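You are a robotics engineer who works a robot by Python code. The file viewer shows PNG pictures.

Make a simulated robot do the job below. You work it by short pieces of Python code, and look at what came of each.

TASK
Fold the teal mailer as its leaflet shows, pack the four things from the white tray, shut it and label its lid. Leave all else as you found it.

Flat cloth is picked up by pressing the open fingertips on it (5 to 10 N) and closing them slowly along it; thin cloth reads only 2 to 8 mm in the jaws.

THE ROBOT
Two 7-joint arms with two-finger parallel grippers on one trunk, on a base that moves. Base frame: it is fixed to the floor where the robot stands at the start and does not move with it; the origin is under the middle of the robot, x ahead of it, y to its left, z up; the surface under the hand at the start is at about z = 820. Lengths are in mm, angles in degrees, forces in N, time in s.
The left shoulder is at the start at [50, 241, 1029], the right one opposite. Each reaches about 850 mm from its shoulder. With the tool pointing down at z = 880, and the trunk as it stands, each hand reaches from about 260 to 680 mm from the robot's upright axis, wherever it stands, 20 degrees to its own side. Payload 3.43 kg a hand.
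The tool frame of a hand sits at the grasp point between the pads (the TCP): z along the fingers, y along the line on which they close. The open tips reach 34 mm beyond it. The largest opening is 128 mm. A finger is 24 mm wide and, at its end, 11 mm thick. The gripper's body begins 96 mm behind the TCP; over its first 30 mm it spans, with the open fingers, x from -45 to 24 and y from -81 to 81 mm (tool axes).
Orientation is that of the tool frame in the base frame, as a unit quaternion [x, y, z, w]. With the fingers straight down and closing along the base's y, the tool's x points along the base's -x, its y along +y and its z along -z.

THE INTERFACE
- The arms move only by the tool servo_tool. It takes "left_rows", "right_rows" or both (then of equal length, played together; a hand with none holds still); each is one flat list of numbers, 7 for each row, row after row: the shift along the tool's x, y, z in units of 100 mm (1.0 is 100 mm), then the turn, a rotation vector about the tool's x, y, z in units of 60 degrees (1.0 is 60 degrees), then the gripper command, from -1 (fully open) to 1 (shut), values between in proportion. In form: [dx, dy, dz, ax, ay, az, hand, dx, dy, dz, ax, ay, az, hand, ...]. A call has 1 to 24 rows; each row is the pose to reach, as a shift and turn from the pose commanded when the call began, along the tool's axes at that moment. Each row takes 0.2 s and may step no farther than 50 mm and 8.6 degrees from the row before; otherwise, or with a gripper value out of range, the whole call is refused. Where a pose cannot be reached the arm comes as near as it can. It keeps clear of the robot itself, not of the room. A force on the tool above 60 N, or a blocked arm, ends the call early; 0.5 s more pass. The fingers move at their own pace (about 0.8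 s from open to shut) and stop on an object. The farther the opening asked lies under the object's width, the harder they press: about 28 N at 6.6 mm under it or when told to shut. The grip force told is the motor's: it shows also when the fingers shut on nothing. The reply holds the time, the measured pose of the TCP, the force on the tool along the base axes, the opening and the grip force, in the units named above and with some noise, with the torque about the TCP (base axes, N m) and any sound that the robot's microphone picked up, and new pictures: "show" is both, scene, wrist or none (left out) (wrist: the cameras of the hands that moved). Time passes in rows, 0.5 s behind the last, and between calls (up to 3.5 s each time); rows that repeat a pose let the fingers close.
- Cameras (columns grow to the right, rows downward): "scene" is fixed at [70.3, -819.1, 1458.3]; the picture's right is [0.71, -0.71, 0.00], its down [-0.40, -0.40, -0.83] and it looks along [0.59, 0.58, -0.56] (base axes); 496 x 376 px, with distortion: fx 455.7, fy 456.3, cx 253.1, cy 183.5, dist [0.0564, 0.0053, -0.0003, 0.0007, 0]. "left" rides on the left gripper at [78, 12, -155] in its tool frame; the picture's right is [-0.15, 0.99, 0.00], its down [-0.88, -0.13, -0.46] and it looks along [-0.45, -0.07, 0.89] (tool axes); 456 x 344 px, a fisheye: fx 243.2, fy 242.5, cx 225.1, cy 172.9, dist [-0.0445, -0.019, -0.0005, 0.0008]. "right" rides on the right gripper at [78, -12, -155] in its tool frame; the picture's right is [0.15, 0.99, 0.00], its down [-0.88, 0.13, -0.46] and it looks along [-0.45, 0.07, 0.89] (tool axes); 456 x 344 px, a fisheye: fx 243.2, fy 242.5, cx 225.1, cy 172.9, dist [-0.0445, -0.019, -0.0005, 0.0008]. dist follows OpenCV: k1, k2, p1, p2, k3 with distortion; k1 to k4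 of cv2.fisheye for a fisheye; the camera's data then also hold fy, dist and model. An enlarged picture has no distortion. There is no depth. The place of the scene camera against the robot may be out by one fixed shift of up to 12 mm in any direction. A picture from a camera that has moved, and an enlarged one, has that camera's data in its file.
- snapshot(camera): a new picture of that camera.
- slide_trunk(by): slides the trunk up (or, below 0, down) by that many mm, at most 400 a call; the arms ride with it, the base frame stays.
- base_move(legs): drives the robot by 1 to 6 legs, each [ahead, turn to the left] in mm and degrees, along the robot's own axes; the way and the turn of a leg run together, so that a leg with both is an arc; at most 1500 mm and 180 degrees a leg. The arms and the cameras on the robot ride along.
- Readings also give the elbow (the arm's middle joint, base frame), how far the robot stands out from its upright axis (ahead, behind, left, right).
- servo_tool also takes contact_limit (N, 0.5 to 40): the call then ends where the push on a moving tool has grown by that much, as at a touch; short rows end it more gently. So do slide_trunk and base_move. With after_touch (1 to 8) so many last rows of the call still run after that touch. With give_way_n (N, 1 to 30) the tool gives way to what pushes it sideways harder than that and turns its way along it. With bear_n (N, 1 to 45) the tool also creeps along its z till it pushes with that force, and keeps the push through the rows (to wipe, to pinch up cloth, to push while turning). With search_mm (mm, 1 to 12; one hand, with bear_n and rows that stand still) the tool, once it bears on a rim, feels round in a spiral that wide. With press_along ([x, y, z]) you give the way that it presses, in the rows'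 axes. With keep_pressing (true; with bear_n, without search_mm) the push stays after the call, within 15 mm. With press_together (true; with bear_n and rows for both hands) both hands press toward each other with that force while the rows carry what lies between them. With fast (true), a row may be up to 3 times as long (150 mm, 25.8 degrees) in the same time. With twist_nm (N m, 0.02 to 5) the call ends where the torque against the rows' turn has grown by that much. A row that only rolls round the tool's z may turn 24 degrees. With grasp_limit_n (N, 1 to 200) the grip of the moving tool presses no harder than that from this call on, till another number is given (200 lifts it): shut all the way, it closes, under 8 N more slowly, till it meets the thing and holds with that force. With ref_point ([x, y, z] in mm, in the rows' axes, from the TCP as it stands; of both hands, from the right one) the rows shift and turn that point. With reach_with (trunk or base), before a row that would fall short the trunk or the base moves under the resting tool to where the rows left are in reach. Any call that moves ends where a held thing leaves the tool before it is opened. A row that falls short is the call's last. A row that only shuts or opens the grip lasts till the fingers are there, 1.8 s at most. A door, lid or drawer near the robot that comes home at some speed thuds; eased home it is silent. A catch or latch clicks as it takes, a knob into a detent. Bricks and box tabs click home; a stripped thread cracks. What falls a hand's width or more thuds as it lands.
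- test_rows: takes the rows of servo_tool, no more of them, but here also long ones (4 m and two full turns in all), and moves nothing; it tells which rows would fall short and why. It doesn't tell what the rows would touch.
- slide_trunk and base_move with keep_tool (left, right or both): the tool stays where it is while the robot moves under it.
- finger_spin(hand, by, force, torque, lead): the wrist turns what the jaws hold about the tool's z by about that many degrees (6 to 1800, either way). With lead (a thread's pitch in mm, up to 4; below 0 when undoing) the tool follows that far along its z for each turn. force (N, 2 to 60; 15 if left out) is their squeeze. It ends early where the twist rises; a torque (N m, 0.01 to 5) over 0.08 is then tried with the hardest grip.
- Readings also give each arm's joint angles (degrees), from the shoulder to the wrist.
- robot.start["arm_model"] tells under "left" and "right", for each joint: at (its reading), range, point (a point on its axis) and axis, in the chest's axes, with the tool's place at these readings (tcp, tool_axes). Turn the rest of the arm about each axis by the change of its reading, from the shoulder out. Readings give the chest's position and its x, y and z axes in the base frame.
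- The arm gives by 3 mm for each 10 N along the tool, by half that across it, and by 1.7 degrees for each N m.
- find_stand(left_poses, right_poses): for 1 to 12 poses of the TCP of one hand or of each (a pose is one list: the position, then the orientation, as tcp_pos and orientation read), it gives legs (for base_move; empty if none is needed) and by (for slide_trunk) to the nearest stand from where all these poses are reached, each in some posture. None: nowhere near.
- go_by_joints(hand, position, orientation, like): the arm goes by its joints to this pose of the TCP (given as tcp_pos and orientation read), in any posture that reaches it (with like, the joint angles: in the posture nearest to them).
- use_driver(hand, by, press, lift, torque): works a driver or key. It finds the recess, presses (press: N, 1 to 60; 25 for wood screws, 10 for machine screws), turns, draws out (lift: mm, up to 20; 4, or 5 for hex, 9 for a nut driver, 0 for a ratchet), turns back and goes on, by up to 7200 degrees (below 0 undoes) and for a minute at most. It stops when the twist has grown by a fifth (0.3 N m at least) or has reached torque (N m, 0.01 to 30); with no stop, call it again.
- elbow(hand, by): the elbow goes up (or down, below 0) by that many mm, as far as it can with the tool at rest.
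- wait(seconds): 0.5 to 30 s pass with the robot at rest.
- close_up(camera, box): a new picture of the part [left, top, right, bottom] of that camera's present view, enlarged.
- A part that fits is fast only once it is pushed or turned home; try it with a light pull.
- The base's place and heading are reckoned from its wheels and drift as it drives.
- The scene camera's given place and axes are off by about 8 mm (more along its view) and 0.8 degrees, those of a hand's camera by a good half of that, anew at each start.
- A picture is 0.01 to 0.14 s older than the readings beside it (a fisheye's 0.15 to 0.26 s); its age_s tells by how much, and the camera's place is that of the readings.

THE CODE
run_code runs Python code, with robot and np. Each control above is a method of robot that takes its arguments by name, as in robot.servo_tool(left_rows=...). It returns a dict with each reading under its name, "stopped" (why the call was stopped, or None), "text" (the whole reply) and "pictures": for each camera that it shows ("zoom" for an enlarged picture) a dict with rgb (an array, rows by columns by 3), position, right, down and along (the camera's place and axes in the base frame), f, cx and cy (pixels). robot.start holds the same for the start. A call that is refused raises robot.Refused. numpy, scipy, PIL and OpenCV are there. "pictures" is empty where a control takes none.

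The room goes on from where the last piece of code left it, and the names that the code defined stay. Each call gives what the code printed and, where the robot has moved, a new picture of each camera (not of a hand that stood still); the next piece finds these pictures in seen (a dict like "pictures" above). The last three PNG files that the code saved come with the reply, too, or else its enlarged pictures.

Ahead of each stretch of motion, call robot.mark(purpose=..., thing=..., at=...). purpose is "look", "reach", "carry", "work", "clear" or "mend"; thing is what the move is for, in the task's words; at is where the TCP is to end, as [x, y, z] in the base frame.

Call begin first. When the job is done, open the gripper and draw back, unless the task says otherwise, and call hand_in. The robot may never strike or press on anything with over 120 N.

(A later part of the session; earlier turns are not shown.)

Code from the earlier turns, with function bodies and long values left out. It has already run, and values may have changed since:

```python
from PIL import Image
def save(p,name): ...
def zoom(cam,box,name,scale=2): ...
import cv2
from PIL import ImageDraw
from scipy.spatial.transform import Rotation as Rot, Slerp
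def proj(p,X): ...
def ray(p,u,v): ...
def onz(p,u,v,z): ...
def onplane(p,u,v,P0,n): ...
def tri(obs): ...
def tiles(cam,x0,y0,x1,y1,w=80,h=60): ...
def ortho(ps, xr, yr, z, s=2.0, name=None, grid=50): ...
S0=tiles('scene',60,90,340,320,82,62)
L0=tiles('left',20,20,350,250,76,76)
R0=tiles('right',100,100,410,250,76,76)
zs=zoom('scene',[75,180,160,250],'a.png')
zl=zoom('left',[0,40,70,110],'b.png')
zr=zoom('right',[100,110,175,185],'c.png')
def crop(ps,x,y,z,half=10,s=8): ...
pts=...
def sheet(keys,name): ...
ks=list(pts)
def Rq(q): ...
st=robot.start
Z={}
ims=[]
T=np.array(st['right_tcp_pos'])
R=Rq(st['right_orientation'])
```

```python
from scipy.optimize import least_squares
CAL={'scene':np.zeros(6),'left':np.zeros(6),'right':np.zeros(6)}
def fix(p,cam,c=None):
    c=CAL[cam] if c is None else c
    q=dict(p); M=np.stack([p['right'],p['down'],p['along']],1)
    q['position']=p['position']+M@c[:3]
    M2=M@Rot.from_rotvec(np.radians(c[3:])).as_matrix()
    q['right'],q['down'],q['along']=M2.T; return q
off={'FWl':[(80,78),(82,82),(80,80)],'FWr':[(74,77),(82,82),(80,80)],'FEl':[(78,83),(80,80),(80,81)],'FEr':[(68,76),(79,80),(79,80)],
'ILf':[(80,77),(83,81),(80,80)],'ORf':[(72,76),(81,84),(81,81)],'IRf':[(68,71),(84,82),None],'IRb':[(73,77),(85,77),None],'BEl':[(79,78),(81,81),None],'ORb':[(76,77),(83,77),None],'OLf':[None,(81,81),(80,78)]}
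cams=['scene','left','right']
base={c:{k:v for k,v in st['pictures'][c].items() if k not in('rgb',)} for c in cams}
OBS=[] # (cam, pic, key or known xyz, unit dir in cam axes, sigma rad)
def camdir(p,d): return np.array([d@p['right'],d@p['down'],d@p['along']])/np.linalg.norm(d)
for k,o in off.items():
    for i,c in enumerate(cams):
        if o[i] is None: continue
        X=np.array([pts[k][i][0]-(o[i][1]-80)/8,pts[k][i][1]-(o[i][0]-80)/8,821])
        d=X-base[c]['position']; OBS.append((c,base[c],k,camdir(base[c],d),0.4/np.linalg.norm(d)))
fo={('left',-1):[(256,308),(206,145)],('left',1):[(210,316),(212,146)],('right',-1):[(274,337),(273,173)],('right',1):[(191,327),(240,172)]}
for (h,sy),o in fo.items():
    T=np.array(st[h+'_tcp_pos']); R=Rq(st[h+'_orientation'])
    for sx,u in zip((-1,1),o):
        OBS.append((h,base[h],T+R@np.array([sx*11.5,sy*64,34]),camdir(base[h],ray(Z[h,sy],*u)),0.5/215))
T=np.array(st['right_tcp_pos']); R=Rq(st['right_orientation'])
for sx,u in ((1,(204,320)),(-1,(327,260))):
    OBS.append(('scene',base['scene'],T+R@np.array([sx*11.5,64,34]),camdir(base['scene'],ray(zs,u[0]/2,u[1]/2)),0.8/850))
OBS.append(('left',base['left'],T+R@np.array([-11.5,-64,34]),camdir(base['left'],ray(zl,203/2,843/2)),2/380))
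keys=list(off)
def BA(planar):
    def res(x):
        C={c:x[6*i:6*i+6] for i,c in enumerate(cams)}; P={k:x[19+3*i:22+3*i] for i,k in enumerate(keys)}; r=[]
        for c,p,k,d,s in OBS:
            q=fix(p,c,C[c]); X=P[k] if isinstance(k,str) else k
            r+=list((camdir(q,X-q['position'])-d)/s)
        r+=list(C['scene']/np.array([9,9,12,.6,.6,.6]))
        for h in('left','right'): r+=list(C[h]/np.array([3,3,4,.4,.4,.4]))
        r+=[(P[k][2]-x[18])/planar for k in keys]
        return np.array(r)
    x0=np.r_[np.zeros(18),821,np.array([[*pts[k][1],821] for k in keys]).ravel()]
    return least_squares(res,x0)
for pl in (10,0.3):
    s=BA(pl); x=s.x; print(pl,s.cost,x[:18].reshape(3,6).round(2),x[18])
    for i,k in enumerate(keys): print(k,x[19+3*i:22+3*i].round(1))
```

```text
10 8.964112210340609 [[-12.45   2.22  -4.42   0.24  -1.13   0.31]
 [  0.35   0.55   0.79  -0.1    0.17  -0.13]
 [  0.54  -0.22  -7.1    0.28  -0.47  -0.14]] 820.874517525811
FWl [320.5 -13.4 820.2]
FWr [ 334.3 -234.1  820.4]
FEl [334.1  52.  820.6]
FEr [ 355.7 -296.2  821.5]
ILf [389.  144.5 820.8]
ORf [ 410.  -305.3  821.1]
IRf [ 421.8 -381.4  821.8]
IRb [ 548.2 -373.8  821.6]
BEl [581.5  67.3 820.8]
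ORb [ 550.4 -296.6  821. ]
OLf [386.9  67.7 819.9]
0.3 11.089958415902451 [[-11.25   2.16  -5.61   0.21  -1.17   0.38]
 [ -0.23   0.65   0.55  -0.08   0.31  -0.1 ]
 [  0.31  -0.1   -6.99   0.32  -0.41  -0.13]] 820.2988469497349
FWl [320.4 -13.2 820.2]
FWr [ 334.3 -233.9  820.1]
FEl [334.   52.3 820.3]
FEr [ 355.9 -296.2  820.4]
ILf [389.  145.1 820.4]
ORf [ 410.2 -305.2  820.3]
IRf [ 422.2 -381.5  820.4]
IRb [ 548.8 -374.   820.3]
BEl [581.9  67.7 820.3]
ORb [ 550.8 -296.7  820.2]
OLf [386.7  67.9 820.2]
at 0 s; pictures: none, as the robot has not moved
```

```python
for i,c in enumerate(cams): CAL[c]=x[6*i:6*i+6].copy()
S0f=[fix(p,'scene') for p in S0]; L0f=[fix(p,'left') for p in L0]; R0f=[fix(p,'right') for p in R0]
a=x[19:22]; b=x[22:25]; th=np.degrees(np.arctan2(b[0]-a[0],a[1]-b[1])); print(th)
def orthoF(ps,O,eu,ev,ur,vr,s=2.,name=None,grid=20,gain=1.3):
    # general plane: image up = +eu, left = +ev
    us=ur[1]-np.arange(int((ur[1]-ur[0])*s))/s; vs=vr[1]-np.arange(int((vr[1]-vr[0])*s))/s
    U,V=np.meshgrid(us,vs,indexing='ij'); P=np.asarray(O)+U[...,None]*np.asarray(eu)+V[...,None]*np.asarray(ev)
    acc=np.zeros(P.shape); wt=np.zeros(U.shape)
    for p in ps:
        uv=np.nan_to_num(proj(p,P),nan=-100).astype(np.float32); H,W=p['rgb'].shape[:2]
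        im=cv2.remap(p['rgb'],uv[...,0],uv[...,1],cv2.INTER_CUBIC)
        w=np.clip(np.minimum(np.minimum(uv[...,0],W-1-uv[...,0]),np.minimum(uv[...,1],H-1-uv[...,1])),0,40)
        acc+=im*w[...,None]; wt+=w
    img=np.clip(gain*acc/np.maximum(wt,1e-6)[...,None],0,255).astype(np.uint8)
    im=Image.fromarray(img); d=ImageDraw.Draw(im)
    if grid:
        for x_ in range(int(np.ceil(ur[0]/grid)*grid),int(ur[1]),grid):
            d.text((2,(ur[1]-x_)*s-5),str(x_),fill=(255,255,0))
            for y_ in range(int(np.ceil(vr[0]/grid)*grid),int(vr[1]),grid):
                u,v=(vr[1]-y_)*s,(ur[1]-x_)*s; d.line([u-2,v,u+2,v],fill=(255,255,0)); d.line([u,v-2,u,v+2],fill=(255,255,0))
        for y_ in range(int(np.ceil(vr[0]/grid)*grid),int(vr[1]),grid): d.text(((vr[1]-y_)*s-8,2),str(y_),fill=(255,255,0))
    if name: im.save(name)
    return img
c_,s_=np.cos(np.radians(th)),np.sin(np.radians(th)); eu=np.array([c_,s_,0]); ev=np.array([-s_,c_,0])
O=(a+b)/2+eu*140; print(O)
orthoF(S0f,O,eu,ev,(-160,370),(-280,200),2.5,'a.png');
orthoF(L0f,O,eu,ev,(-160,180),(-280,280),2.5,'b.png');
```

```text
3.615457962014422
[ 467.05958653 -114.74918254  820.17888092]
at 0 s; pictures: a.png, b.png
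```

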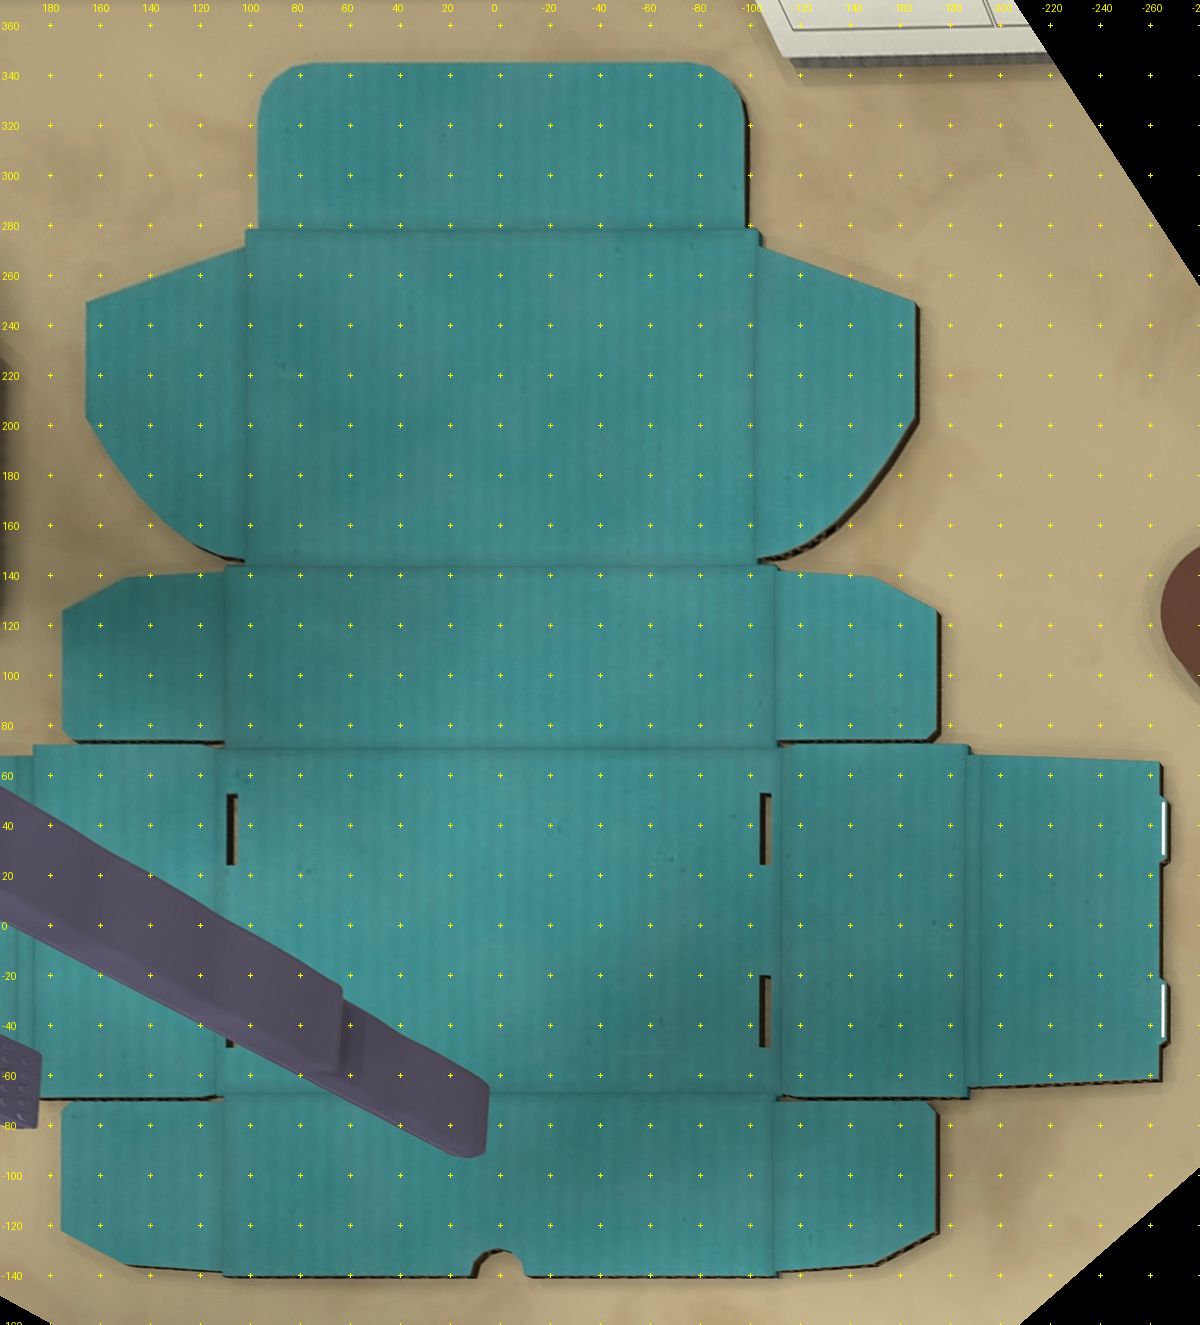

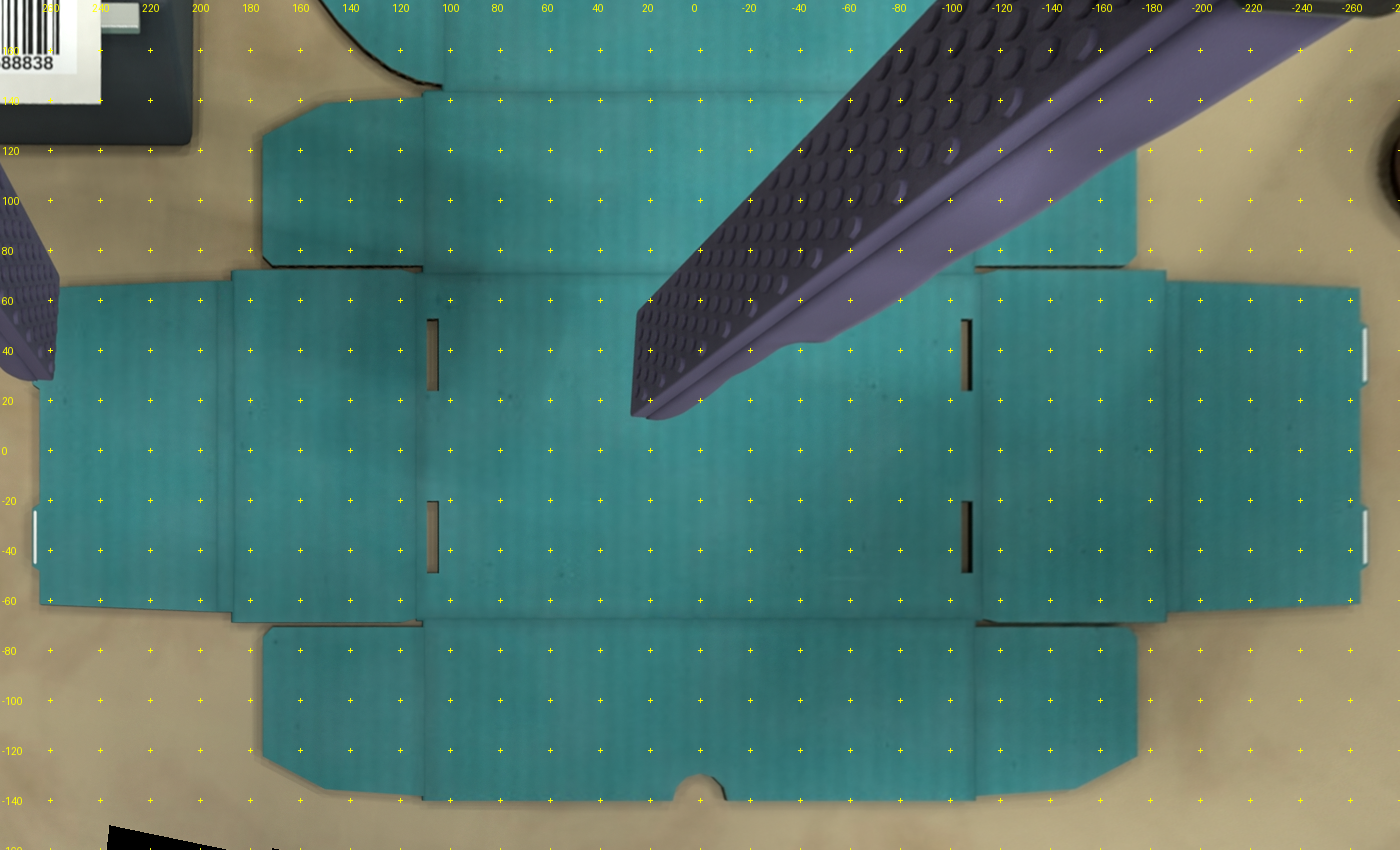

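```python
O=O+eu*1.7+ev*0.4
BOX={'x':O[0],'y':O[1],'th':th,'z':819.6}  # mid-plane
ANG={k:0. for k in 'F B Lid T FEl FEr BEl BEr Dl Dr Sl Sr Pl Pr Il Ir'.split()}
def mir(P,su=1,sv=1): return [(u*su,v*sv) for u,v in P]
ear=[(72.5,110),(72.5,171),(76,175),(124.5,175),(137.5,149),(140,110)]
dust=[(270,102),(247.5,165.5),(201.5,165.5),(180,151),(163,137),(150,120),(145,102)]
PAN={'base':(None,None,None,[(-69,-113),(69,-113),(69,113),(-69,113)]),
 'F':('base',(-69,0),(0,1,0),[(-69,-110),(-141.7,-110),(-141.7,-11),(-131,0),(-141.7,11),(-141.7,110),(-69,110)]),
 'B':('base',(69,0),(0,-1,0),[(69,-110),(142,-110),(142,110),(69,110)]),
 'Lid':('B',(142,0),(0,-1,0),[(142,-102),(276.5,-102),(276.5,102),(142,102)]),
 'T':('Lid',(276.5,0),(0,-1,0),[(276.5,-97.3),(321,-97.3),(337,-91),(343.5,-75),(343.5,75),(337,91),(321,97.3),(276.5,97.3)])}
for n,s in (('l',1),('r',-1)):
    PAN['FE'+n]=('F',(0,110*s),(s,0,0),mir(ear,-1,s)); PAN['BE'+n]=('B',(0,110*s),(s,0,0),mir(ear,1,s))
    PAN['D'+n]=('Lid',(0,102*s),(s,0,0),mir(dust,1,s))
    PAN['S'+n]=('base',(0,113*s),(s,0,0),mir([(-70.5,113),(70.5,113),(70.5,186.7),(-70.5,186.7)],1,s))
    PAN['P'+n]=('S'+n,(0,186.7*s),(s,0,0),mir([(-66.5,186.7),(66.5,186.7),(66.5,192.7),(-66.5,192.7)],1,s))
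    PAN['I'+n]=('P'+n,(0,192.7*s),(s,0,0),mir([(-66.5,192.7),(66.5,192.7),(63.3,264),(48,264),(47,267),(26,267),(25,264),(-25,264),(-26,267),(-47,267),(-48,264),(-63.3,264)],1,s))
def Tbox(B=None):
    B=B or BOX; T=np.eye(4); T[:3,:3]=Rot.from_euler('z',B['th'],degrees=True).as_matrix(); T[:3,3]=[B['x'],B['y'],B['z']]; return T
def Tpan(k,A=None,B=None):
    A=A or ANG
    par,pt,ax,_=PAN[k]
    if par is None: return Tbox(B)
    R=Rot.from_rotvec(np.radians(A[k])*np.array(ax,float)).as_matrix(); p=np.array([*pt,0.]); T=np.eye(4); T[:3,:3]=R; T[:3,3]=p-R@p
    return Tpan(par,A,B)@T
def Ppan(k,u,v,w=0,A=None,B=None): return (Tpan(k,A,B)@np.array([u,v,w,1.]))[:3]
def W(u,v,w=0): return Ppan('base',u,v,w)
def toB(X): return (np.linalg.inv(Tbox())@np.r_[X,1])[:3]
def overlay(p,name=None,A=None,B=None,scale=2,gain=1.3,extra=()):
    im=cv2.resize(np.clip(p['rgb']*float(gain),0,255).astype(np.uint8),None,fx=scale,fy=scale,interpolation=cv2.INTER_CUBIC)
    for k,(par,pt,ax,poly) in PAN.items():
        P=np.array([Ppan(k,u,v,0,A,B) for u,v in poly]); P=np.vstack([P,P[:1]])
        Q=np.vstack([np.linspace(P[i],P[i+1],6) for i in range(len(P)-1)])
        uv=(proj(p,Q)+0.5)*scale-0.5; uv=uv[np.isfinite(uv).all(1)]
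        if len(uv) and np.abs(uv).max()<1e5: cv2.polylines(im,[(uv*16).astype(np.int32)],False,(255,60,60),1,cv2.LINE_AA,4)
    for X in extra:
        uv=(proj(p,X)+0.5)*scale-0.5
        if np.isfinite(uv).all(): cv2.circle(im,(int(uv[0]),int(uv[1])),3,(255,255,0),-1)
    if name: Image.fromarray(im).save(name)
    return im
def look(cam,box): return fix(robot.close_up(camera=cam,box=[int(b) for b in box])['pictures']['zoom'],cam)
overlay(look('scene',[60,130,310,320]),'a.png')
ST=tiles('scene',170,85,320,175,82,62); STf=[fix(p,'scene') for p in ST]
ortho(STf,(790,990),(-160,330),835,2.6,'b.png',grid=20);
zd=look('scene',[115,110,195,175]); zdl=look('left',[250,150,400,260])
print(tri([(zd,277/2,458/2),(zdl,187/2,347/2)]), tri([(zd,402/2,432/2),(zdl,155/2,413/2)]), onz(zd,505/2,709/2,819),onz(zd,860/2,530/2,819))
```

```text
(array([543.17095044, 116.28391882, 891.21106763]), [0.2, 0.2]) (array([567.91971516, 105.75873079, 891.13617133]), [0.9, 0.9]) [577.98457966  96.99546651 819.        ] [683.85397397 102.79802635 819.        ]
at 0 s; pictures: a.png, b.png
```

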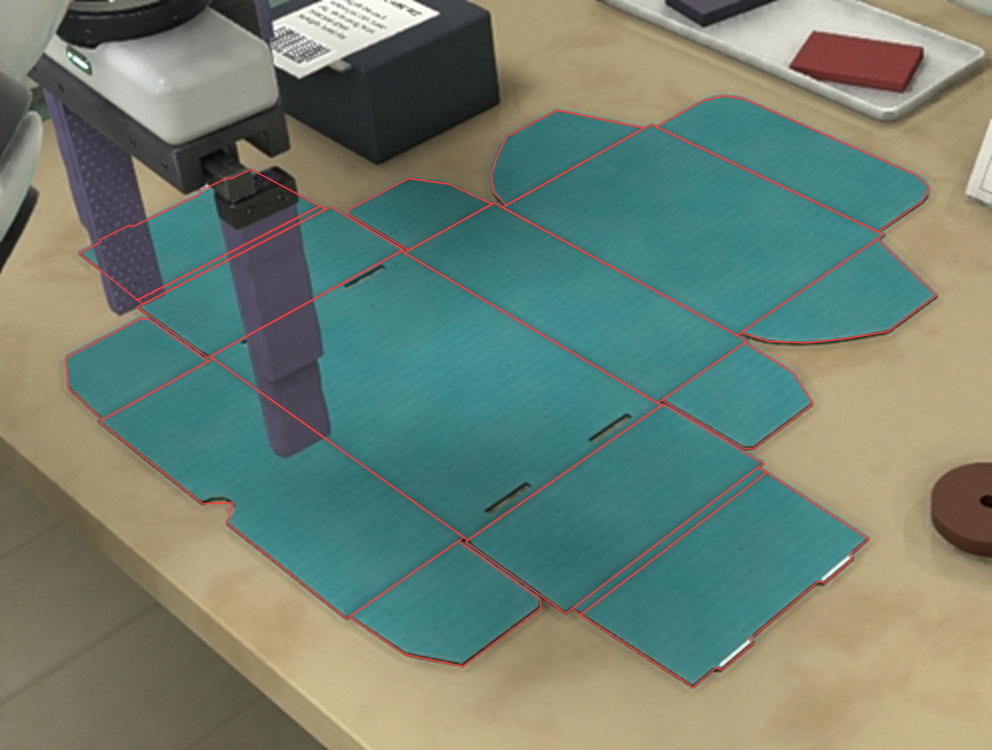

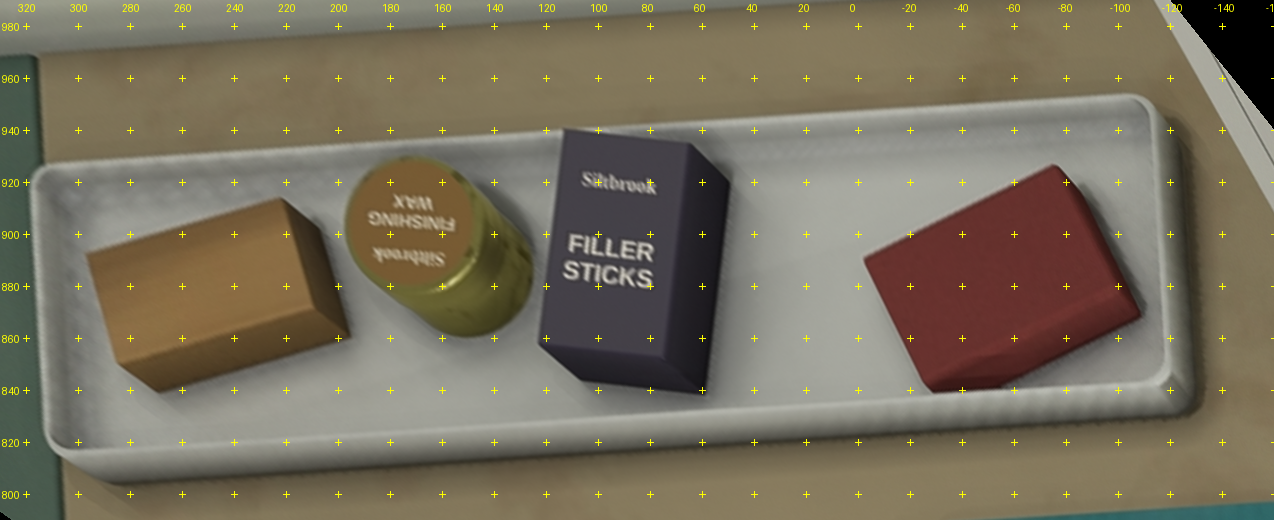

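```python
RD=np.diag([-1.,1,-1])
def rot(ax,deg): ax=np.asarray(ax,float); return Rot.from_rotvec(np.radians(deg)*ax/np.linalg.norm(ax)).as_matrix()
EX,EY,EZ=np.eye(3)
def RB(): return Tbox()[:3,:3]
def ori(yaw=0,fwd=0,left=0):
    # box-frame orientation: yaw about vertical, then the hand leans toward the robot by fwd and to the left by left
    return RB()@rot(EY,-fwd)@rot(EX,-left)@rot(EZ,yaw)@RD
def gw(w): return float(np.clip(1-2*w/128.,-1,1))
LAST=dict(robot.start); CMD={}
def meas(h,r=None):
    r=r or LAST; return np.array(r[h+'_tcp_pos'],float),Rq(r[h+'_orientation'])
GR={'left':128.,'right':128.}
for h in ('left','right'): CMD[h]=meas(h)
def mkrows(h,poses,start=None):
    p0,R0=start or CMD[h]; out=[]
    for p,R,w in poses:
        out+=list(R0.T@(np.asarray(p)-p0)/100)+list(np.degrees(Rot.from_matrix(R0.T@R).as_rotvec())/60)+[gw(w)]
    return [float(v) for v in out]
def angd(Ra,Rb): return np.degrees(Rot.from_matrix(Ra.T@Rb).magnitude())
def lerp(a,b,t):
    return (a[0]+(np.asarray(b[0])-a[0])*t, a[1]@Rot.from_rotvec(Rot.from_matrix(a[1].T@b[1]).as_rotvec()*t).as_matrix(), a[2]+(b[2]-a[2])*t)
def cur(h): return (CMD[h][0].copy(),CMD[h][1].copy(),GR[h])
def seg(a,b,step=35,astep=7.5,n=None):
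    n=n or max(1,int(np.ceil(max(np.linalg.norm(np.asarray(b[0])-a[0])/step,angd(a[1],b[1])/astep))))
    return [lerp(a,b,(i+1)/n) for i in range(n)]
def chain(a,wps,step=35,astep=7.5):
    out=[]
    for b in wps: out+=seg(a,b,step,astep); a=b
    return out
def flow(a,wps,step=40,astep=8,n=None,smooth=0.12):
    # one flowing path through via points, corners rounded, eased at both ends
    P=[a]+list(wps); L=[max(np.linalg.norm(np.asarray(P[i+1][0])-P[i][0])/step,angd(P[i][1],P[i+1][1])/astep,1e-3) for i in range(len(P)-1)]
    S=np.r_[0,np.cumsum(L)]; n=n or int(np.ceil(S[-1]*1.15))+1
    def at(s):
        s=min(max(s,0),S[-1]); i=min(np.searchsorted(S,s,side='right')-1,len(L)-1); return lerp(P[i],P[i+1],(s-S[i])/L[i])
    v=np.ones(n); 
    if n>3: v[0]=0.6; v[-1]=0.45
    if n>6: v[-2]=0.85
    ss=np.cumsum(v)/v.sum()*S[-1]; out=[]
    for s in ss:
        d=min(0.7,s,S[-1]-s); q=at(s); m=np.mean([at(s+e)[0] for e in np.linspace(-d,d,5)],0); out.append((m,q[1],q[2]))
    return out
def brief(r):
    for h in('left','right'):
        p,R=meas(h,r); tip=toB(p+R[:,2]*34)
        print(h[0],'tcp',p.round(1),'tipB',tip.round(1),'F',r[h+'_contact_force'],'M',r[h+'_torque'],'w',r[h+'_gripper_width'],r[h+'_finger_force'],'J',np.round(r[h+'_joint angles']).astype(int).tolist())
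    known=('left_','right_','clock','trunk travel','robot x','stands out','chest axes')
    print('|'.join(l for l in r['text'].split('\n') if not l.startswith(known)), '| stopped:',r['stopped'])
def run(left=None,right=None,resync=None,quiet=False,**kw):
    global LAST
    D={h:v for h,v in(('left',left),('right',right)) if v}
    n=max(len(v) for v in D.values())
    for h in D: D[h]=list(D[h])+[D[h][-1]]*(n-len(D[h]))
    nch=int(np.ceil(n/24)); size=int(np.ceil(n/nch))
    for i in range(0,n,size):
        args={h+'_rows':mkrows(h,v[i:i+size]) for h,v in D.items()}
        r=robot.servo_tool(**args,**kw); LAST=r
        loose=r['stopped'] or any(k in kw for k in('bear_n','give_way_n'))
        for h,v in D.items():
            e=v[i:i+size][-1]; GR[h]=e[2]
            CMD[h]=meas(h) if (loose or resync) else (np.asarray(e[0],float),e[1])
            if not loose:
                m=meas(h); dp=m[0]-e[0]
                if not quiet or np.linalg.norm(dp)>3: print(h,'err',dp.round(1),round(angd(m[1],e[1]),2))
        if r['stopped']: break
    if not quiet or r['stopped']: brief(r)
    return r
def test(left=None,right=None):
    args={h+'_rows':mkrows(h,v) for h,v in(('left',left),('right',right)) if v}
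    r=robot.test_rows(**args); print(r['text']); return r
def tipP(X,R,w,off=(0,0,34)): return (np.asarray(X,float)-R@np.asarray(off,float),R,w)
def handboxes(h,w):
    B=[]
    for s in(-1,1):
        for z0,z1,t in((0,34,11),(-66,0,17),(-96,-66,20)):
            B.append(('fing',np.array([-12,min(s*w/2,s*(w/2+t)),z0]),np.array([12,max(s*w/2,s*(w/2+t)),z1])))
    B.append(('body',np.array([-45,-81,-126]),np.array([24,81,-96])))
    B.append(('body2',np.array([-45,-58,-175]),np.array([45,58,-126])))
    cy=12 if h=='left' else -12
    B.append(('cam',np.array([40,cy-24,-190]),np.array([102,cy+24,-140])))
    B.append(('wrist',np.array([-46,-46,-290]),np.array([46,46,-175])))
    return B
def boxpts(lo,hi,d=8):
    g=[np.linspace(lo[i],hi[i],max(2,int((hi[i]-lo[i])/d)+1)) for i in range(3)]
    P=np.stack(np.meshgrid(*g,indexing='ij'),-1).reshape(-1,3); m=((P==lo)|(P==hi)).any(1); return P[m]
def handpts(h,pose): return np.vstack([boxpts(lo,hi) for n,lo,hi in handboxes(h,pose[2])])@pose[1].T+pose[0]
def handdist(h,pose,P,skip=()):
    Q=(P-pose[0])@pose[1]; best=(1e9,None)
    for n,lo,hi in handboxes(h,pose[2]):
        if n in skip: continue
        e=np.maximum(lo-Q,Q-hi); d=(np.linalg.norm(np.maximum(e,0),axis=1)+np.minimum(e.max(1),0)).min()
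        if d<best[0]: best=(round(float(d),1),n)
    return best
from matplotlib.path import Path as MPath
PPTS={}
for k,(par,pt,ax,poly) in PAN.items():
    P=np.array(poly); g=np.stack(np.meshgrid(np.arange(P[:,0].min(),P[:,0].max(),5),np.arange(P[:,1].min(),P[:,1].max(),5)),-1).reshape(-1,2)
    e=np.vstack([np.linspace(P[i],P[(i+1)%len(P)],int(np.linalg.norm(P[i]-P[(i+1)%len(P)])/3)+2) for i in range(len(P))])
    g=np.vstack([g[MPath(P).contains_points(g)],e]); PPTS[k]=np.c_[g,np.zeros(len(g)),np.ones(len(g))]
def panpts(k,A=None): return (PPTS[k]@Tpan(k,A).T)[:,:3]
def near(h,pose,A=None,lim=15,skip=()):
    o={}
    for k in PAN:
        d=handdist(h,pose,panpts(k,A),skip)
        if d[0]<lim: o[k]=d
    return o
def hh(pl,pr): return handdist('left',pl,handpts('right',pr))
Rl=ori(0,20,33); hold=tipP(W(22,68,4),Rl,0)
for yaw in(-90,90):
    Rr=ori(yaw,2,0); sy=1 if (Rr[:,1]@RB()[:,0])<0 else -1
    ps=[tipP(W(-69-72.7*np.cos(np.radians(a)),-28,72.7*np.sin(np.radians(a))),Rr,128,(0,sy*64,34)) for a in(0,30,60,90,115)]
    print(yaw,sy,[hh(hold,p) for p in ps]); test(right=ps)
test(left=[hold])
```

```text
Traceback (most recent call last):
  File "code11", line 95, in <module>
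    from matplotlib.path import Path as MPath
ModuleNotFoundError: No module named 'matplotlib'
at 0 s; pictures: none, as the robot has not moved
```

```python
PPTS={}
for k,(par,pt,ax,poly) in PAN.items():
    P=np.array(poly); g=np.stack(np.meshgrid(np.arange(P[:,0].min(),P[:,0].max(),5),np.arange(P[:,1].min(),P[:,1].max(),5)),-1).reshape(-1,2)
    e=np.vstack([np.linspace(P[i],P[(i+1)%len(P)],int(np.linalg.norm(P[i]-P[(i+1)%len(P)])/3)+2) for i in range(len(P))])
    m=np.array([cv2.pointPolygonTest(P.astype(np.float32),(float(a),float(b)),False)>0 for a,b in g])
    g=np.vstack([g[m],e]); PPTS[k]=np.c_[g,np.zeros(len(g)),np.ones(len(g))]
def panpts(k,A=None): return (PPTS[k]@Tpan(k,A).T)[:,:3]
def near(h,pose,A=None,lim=15,skip=()):
    o={}
    for k in PAN:
        d=handdist(h,pose,panpts(k,A),skip)
        if d[0]<lim: o[k]=d
    return o
def hh(pl,pr): return handdist('left',pl,handpts('right',pr))
Rl=ori(0,20,33); hold=tipP(W(22,68,4),Rl,0)
for yaw in(-90,90):
    Rr=ori(yaw,2,0); sy=1 if (Rr[:,1]@RB()[:,0])<0 else -1
    ps=[tipP(W(-69-72.7*np.cos(np.radians(a)),-28,72.7*np.sin(np.radians(a))),Rr,128,(0,sy*64,34)) for a in(0,30,60,90,115)]
    print(yaw,sy,[hh(hold,p) for p in ps]); r=test(right=ps)
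r=test(left=[hold]); print(r.keys())
```

```text
-90 -1 [(21.3, 'body'), (48.6, 'body'), (64.0, 'body'), (63.7, 'body'), (56.1, 'body')]
right hand would fall short: row 5 (row 5: joint 1, 2 at its end (1 is at the shoulder); short by 25.0 mm and 0.0 degrees; another posture of the arm reaches the last pose; with reach_with the robot looks for a place from which the rows are in reach)
90 1 [(53.9, 'body'), (54.6, 'body'), (63.6, 'body'), (68.4, 'body'), (64.0, 'body')]
right hand would fall short: row 1, 2, 3, 4, 5 (row 1: joint 1, 7 at its end (1 is at the shoulder); short by 47.0 mm and 26.0 degrees; another posture of the arm reaches the last pose; with reach_with the robot looks for a place from which the rows are in reach)
every row is in reach
dict_keys(['stopped', 'text', 'every row is in reach', 'pictures'])
at 0 s; pictures: scene
```

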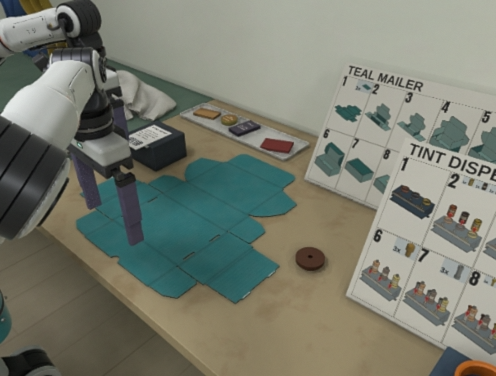

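```python
AM=robot.start['arm_model']
def rv(v):
    return cv2.Rodrigues(np.asarray(v,float))[0]
def fk(h,q,chest=None,jac=False):
    m=AM[h]; R=np.eye(3); t=np.zeros(3); ax=[]; pt=[]
    for i in range(7):
        a=np.array(m['axis'][i]); a/=np.linalg.norm(a); p=np.array(m['point'][i])
        ax.append(R@a); pt.append(R@p+t)
        Ri=rv(a*np.radians(q[i]-m['at'][i])); t=R@(p-Ri@p)+t; R=R@Ri
    c=CHEST if chest is None else chest
    P=R@np.array(m['tcp'])+t; Rt=R@np.array(m['tool_axes']).T
    if jac:
        J=np.array([np.r_[np.cross(ax[i],P-pt[i]),ax[i]*200] for i in range(7)]).T
        return P+c,Rt,J,np.array(pt)+c
    return P+c,Rt,np.array(pt)+c
CHEST=np.array([0,0,1028.8])
def ik(h,pose,q0,chest=None,it=60,center=0.0):
    q=np.array(q0,float); rg=np.array(AM[h]['range']); lo,hi=rg[:,0]+3,rg[:,1]-3
    for k in range(it):
        P,R,J,pt=fk(h,q,chest,True)
        e=np.r_[pose[0]-P,cv2.Rodrigues(pose[1]@R.T)[0].ravel()*200]
        if np.linalg.norm(e)<0.3 and (center==0 or k>15): break
        free=np.ones(7,bool)
        for _ in range(3):
            Jf=J*free; Ji=Jf.T@np.linalg.inv(Jf@Jf.T+25*np.eye(6)); dq=np.degrees(Ji@e)
            if center: 
                z=(q-(lo+hi)/2)/((hi-lo)/2); dq+=(np.eye(7)-Ji@Jf)@(-center*z**5*free)
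            bad=((q<=lo)&(dq<0))|((q>=hi)&(dq>0))
            if not (bad&free).any(): break
            free&=~bad
        m=np.abs(dq).max(); 
        if m>12: dq*=12/m
        q=np.clip(q+dq,lo,hi)
    P,R,pt=fk(h,q,chest); err=np.linalg.norm(np.r_[pose[0]-P,cv2.Rodrigues(pose[1]@R.T)[0].ravel()*200])
    return q,err,pt
def sols(h,pose,chest=None,n=40,seed=0):
    rs=np.random.RandomState(seed); rg=np.array(AM[h]['range']); out=[]
    for i in range(n):
        q,e,pt=ik(h,pose,rs.uniform(rg[:,0],rg[:,1]),chest,80,center=6)
        if e<1.5 and not any(np.abs(q-o[0]).max()<25 for o in out): out.append((q,pt[3]))
    return sorted(out,key=lambda o:o[0][0])
def follow(h,poses,q0,chest=None,show=True,center=3):
    q=np.array(q0,float); a=None; res=[]
    for p in poses:
        if a is None: P,R,_=fk(h,q,chest); a=(P,R,0)
        worst=0
        for s in seg(a,p,50,12): q,e,pt=ik(h,s,q,chest,30,center); worst=max(worst,e)
        a=p; res.append((q.copy(),worst,pt))
        if show: print(np.round(p[0]).astype(int),np.round(q).astype(int),'err %.1f/%.1f'%(e,worst),'elbow',pt[3].round())
    return res
print(fk('right',LAST['right_joint angles'])[0])
for yaw,sy in((-90,-1),(90,1),(0,0)):
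    Rr=ori(yaw,2,0)
    for a in (0,115):
        p=tipP(W(-69-72.7*np.cos(np.radians(a)),-28,72.7*np.sin(np.radians(a))),Rr,128,(0,sy*64,34))
        print('yaw',yaw,a,p[0].round())
        for q,e in sols('right',p): print('  ',q.round().astype(int),e.round())
```

```text
[ 314.48941175 -199.6589398   999.83207469]
yaw -90 0 [ 392. -147.  856.]
   [-53 144  59 117 112 -71 156] [ 264. -409. 1179.]
   [-53 144  59 117 -68  71 -24] [ 264. -409. 1179.]
   [  78   38  -64  117   88 -110  163] [ 302. -417.  984.]
   [ 78  38 -64 117 -92 110 -17] [ 302. -417.  985.]
   [107  42 -97 117 -79  87 -19] [ 285. -432. 1097.]
   [ 138   29 -134  117  -59   60  -30] [ 247. -380. 1225.]
yaw -90 115 [ 495. -141.  922.]
   [ 92  29 -70  88 -90 110 -34] [ 331. -373. 1047.]
   [109  31 -94  88 104 -95 144] [ 312. -383. 1117.]
   [111  31 -97  88 -73  93 -37] [ 309. -382. 1128.]
   [ 131   23 -127   88  -52   76  -46] [ 276. -349. 1212.]
yaw 90 0 [ 392. -147.  856.]
   [-53 144  59 117 112 -71 -24] [ 264. -409. 1179.]
   [-53 144  59 117 -68  71 156] [ 264. -409. 1179.]
   [  79   38  -64  117   88 -110  -17] [ 302. -418.  987.]
   [ 93  41 -81 117 -85  98 163] [ 295. -431. 1044.]
   [ 127   36 -121  117  -68   71  156] [ 264. -409. 1178.]
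yaw 90 115 [ 495. -141.  922.]
   [  94   29  -72   88   91 -109  -34] [ 329. -376. 1055.]
   [ 122   28 -113   88  -63   84  140] [ 293. -370. 1173.]
yaw 0 0 [ 328. -151.  854.]
   [-42 143  53 131 115 -64  73] [ 234. -413. 1211.]
   [ 77  41 -63 131 -87 110 -96] [ 291. -431.  982.]
   [ 127   41 -116  131  -71   73 -103] [ 250. -433. 1169.]
   [ 142   34 -132  131  118  -59   70] [ 225. -400. 1230.]
yaw 0 115 [ 431. -145.  919.]
   [ -58  144   74  104  -67   86 -119] [ 276. -408. 1161.]
   [-58 144  74 104 113 -86  61] [ 276. -408. 1162.]
   [  93   35  -71  104  -84  109 -113] [ 313. -405. 1051.]
   [ 126   35 -112  104  -63   82 -121] [ 269. -402. 1180.]
   [ 141   27 -131  104  130  -70   51] [ 240. -369. 1239.]
at 0 s; pictures: none, as the robot has not moved
```

```python
Rr=ori(-90,2,0)
above=tipP(W(-150,-35,75),Rr,128,(0,-64,34)); print(above[0])
q1,e,pt=ik('right',above,[112,40,-100,115,-75,85,-22]); print(q1.round(),e,pt[3].round())
q0=np.array(LAST['right_joint angles'])
for t in np.linspace(0,1,9):
    P,R,pt=fk('right',q0+(q1-q0)*t); print(P.round(),R[:,2].round(2),pt[3].round(),hh(cur('left'),(P,R,128)))
follow('left',[hold],LAST['left_joint angles'])
print(hh(hold,above))
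z=zoom('scene',[330,150,496,376],'a.png')
sc=fix(robot.start['pictures']['scene'],'scene')
for u,v in((346,296),(440,356),(305,180),(311,262)): print(onz(sc,u,v,819).round())
```

```text
[ 383.88610198 -154.67354333  930.81285591]
[118.  42. -96. 114. -68.  92. -22.] 0.02780580286505688 [ 265. -434. 1143.]
[ 314. -200. 1000.] [-0. -0. -1.] [ 133. -439. 1254.] (94.0, 'body')
[ 327. -274. 1019.] [ 0.11  0.11 -0.99] [  68. -487. 1218.] (171.6, 'fing')
[ 328. -322. 1012.] [ 0.18  0.26 -0.95] [  32. -523. 1158.] (219.7, 'fing')
[ 335. -331.  989.] [ 0.2   0.42 -0.89] [  32. -545. 1091.] (238.9, 'fing')
[ 350. -304.  965.] [ 0.15  0.54 -0.83] [  68. -551. 1037.] (220.8, 'fing')
[ 364. -252.  951.] [ 0.05  0.58 -0.82] [ 128. -541. 1013.] (175.2, 'fing')
[ 371. -197.  942.] [-0.04  0.5  -0.86] [ 193. -517. 1025.] (128.0, 'fing')
[ 374. -159.  934.] [-0.05  0.3  -0.95] [ 243. -480. 1072.] (72.9, 'body')
[ 384. -155.  931.] [ 0.03  0.   -1.  ] [ 265. -434. 1143.] (32.9, 'body')
[475 -27 850] [  93   32  -92  111 -103   54  -98] err 0.0/0.0 elbow [ 324.  388. 1042.]
(89.8, 'body2')
[ 578. -512.  819.]
[ 581. -688.  819.]
[ 819. -210.  819.]
[ 601. -410.  819.]
at 0 s; pictures: a.png
```

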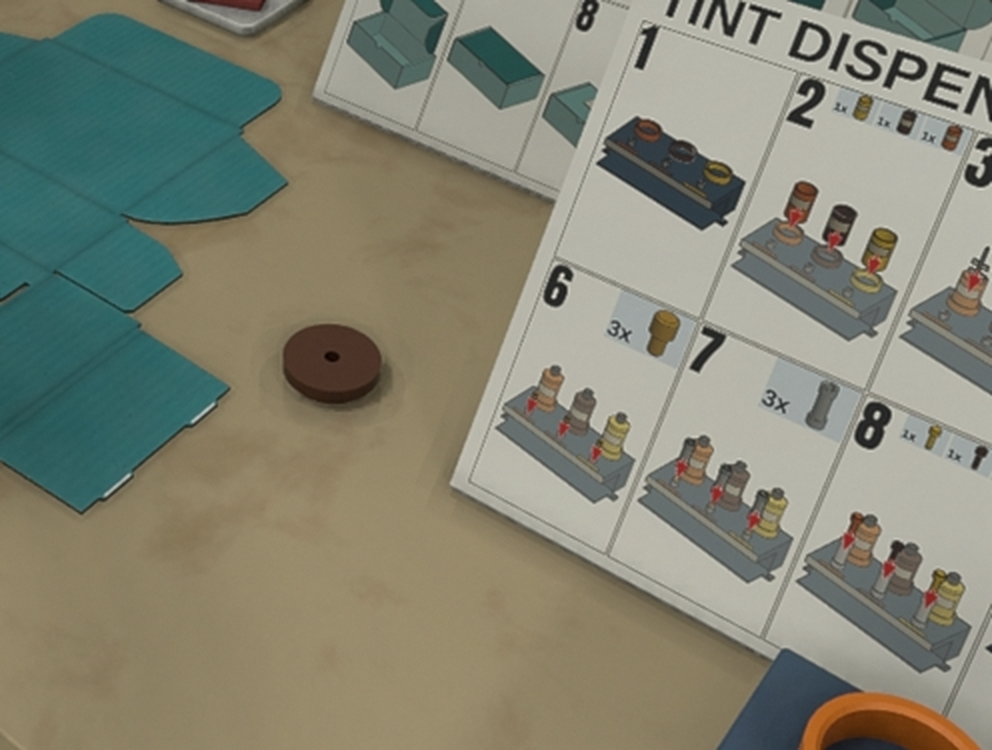

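```python
def mark(purpose,thing,at): robot.mark(purpose=purpose,thing=thing,at=[float(round(v,1)) for v in at])
def along(h,d): return [float(v) for v in CMD[h][1].T@(np.asarray(d,float)/np.linalg.norm(d))]
hov=tipP(W(22,68,14),Rl,0)
mark('reach','teal mailer base (hold it down)',hov[0])
path=flow(cur('left'),[(hov[0]+np.array([0,0,35]),Rl,0),hov])
r=run(left=path)
mark('work','teal mailer base (hold it down)',hov[0]-np.array([0,0,6]))
r=run(left=[cur('left')]*6,bear_n=18,press_along=along('left',-EZ),keep_pressing=True)
```

```text
left err [ 0.  -1.1  0.5] 0.19
l tcp [475.5 -28.2 860.9] tipB [21.9 66.9 14.5] F [-0.2, -0.5, -0.3] M [0.03, -0.02, -0.01] w 0.0 21.9 J [93, 32, -91, 111, -102, 55, -98]
r tcp [ 313.8 -199.5 1000.2] tipB [-160.1  -75.3  146.6] F [-0.5, 0.5, -0.7] M [0.02, 0.0, -0.01] w 128.1 0.1 J [-17, 138, 48, 120, -41, 84, -125]
left joints allow a turn about the tool's z of: [70.0, -310.0]|chest position: [-0.5, 0.6, 1029.9] | stopped: None
l tcp [475.7 -26.3 855.8] tipB [22.6 68.5  9.8] F [-2.1, 3.5, 17.6] M [-0.06, 0.07, -0.02] w 0.0 21.7 J [92, 32, -91, 111, -104, 54, -98]
r tcp [ 314.1 -198.8  999.6] tipB [-159.7  -74.6  146. ] F [0.2, 0.1, 0.7] M [-0.02, -0.01, 0.0] w 128.1 0.1 J [-17, 138, 48, 120, -41, 84, -125]
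left joints allow a turn about the tool's z of: [70.0, -320.0]|chest position: [-1.1, 0.9, 1030.1] | stopped: None
at 4 s; pictures: scene, left
```

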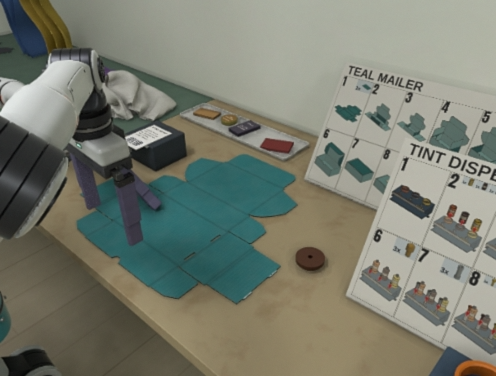

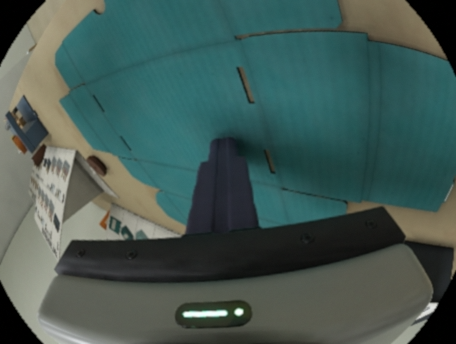

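```python
def quat(R): return [float(v) for v in Rot.from_matrix(R).as_quat()]
def goj(h,pose,like):
    global LAST
    r=robot.go_by_joints(hand=h,position=[float(v) for v in pose[0]],orientation=quat(pose[1]),like=[float(v) for v in like]); LAST=r
    m=meas(h); print('err',(m[0]-pose[0]).round(1),angd(m[1],pose[1])); CMD[h]=(np.array(pose[0]),pose[1]) if np.linalg.norm(m[0]-pose[0])<2.5 else m
    brief(r); return r
mark('reach','teal mailer front wall',above[0])
r=goj('right',above,q1)
overlay(look('right',[120,20,340,240]),'a.png')
overlay(look('left',[130,10,330,210]),'b.png');
```

```text
err [ 0.3 -0.6  0.6] 0.2299964653798917
l tcp [475.7 -26.3 855.8] tipB [22.5 68.3  9.8] F [-2.2, 4.1, 18.1] M [-0.07, 0.04, 0.02] w 0.0 21.8 J [92, 32, -91, 111, -104, 54, -98]
r tcp [ 384.2 -155.3  931.4] tipB [-85.7 -35.6  77.8] F [-0.4, -0.2, 0.4] M [0.03, -0.01, 0.02] w 128.1 0.2 J [116, 42, -94, 114, -69, 94, -21]
chest position: [-1.9, 0.4, 1027.5] | stopped: None
at 9 s; pictures: scene, right, a.png, b.png
```

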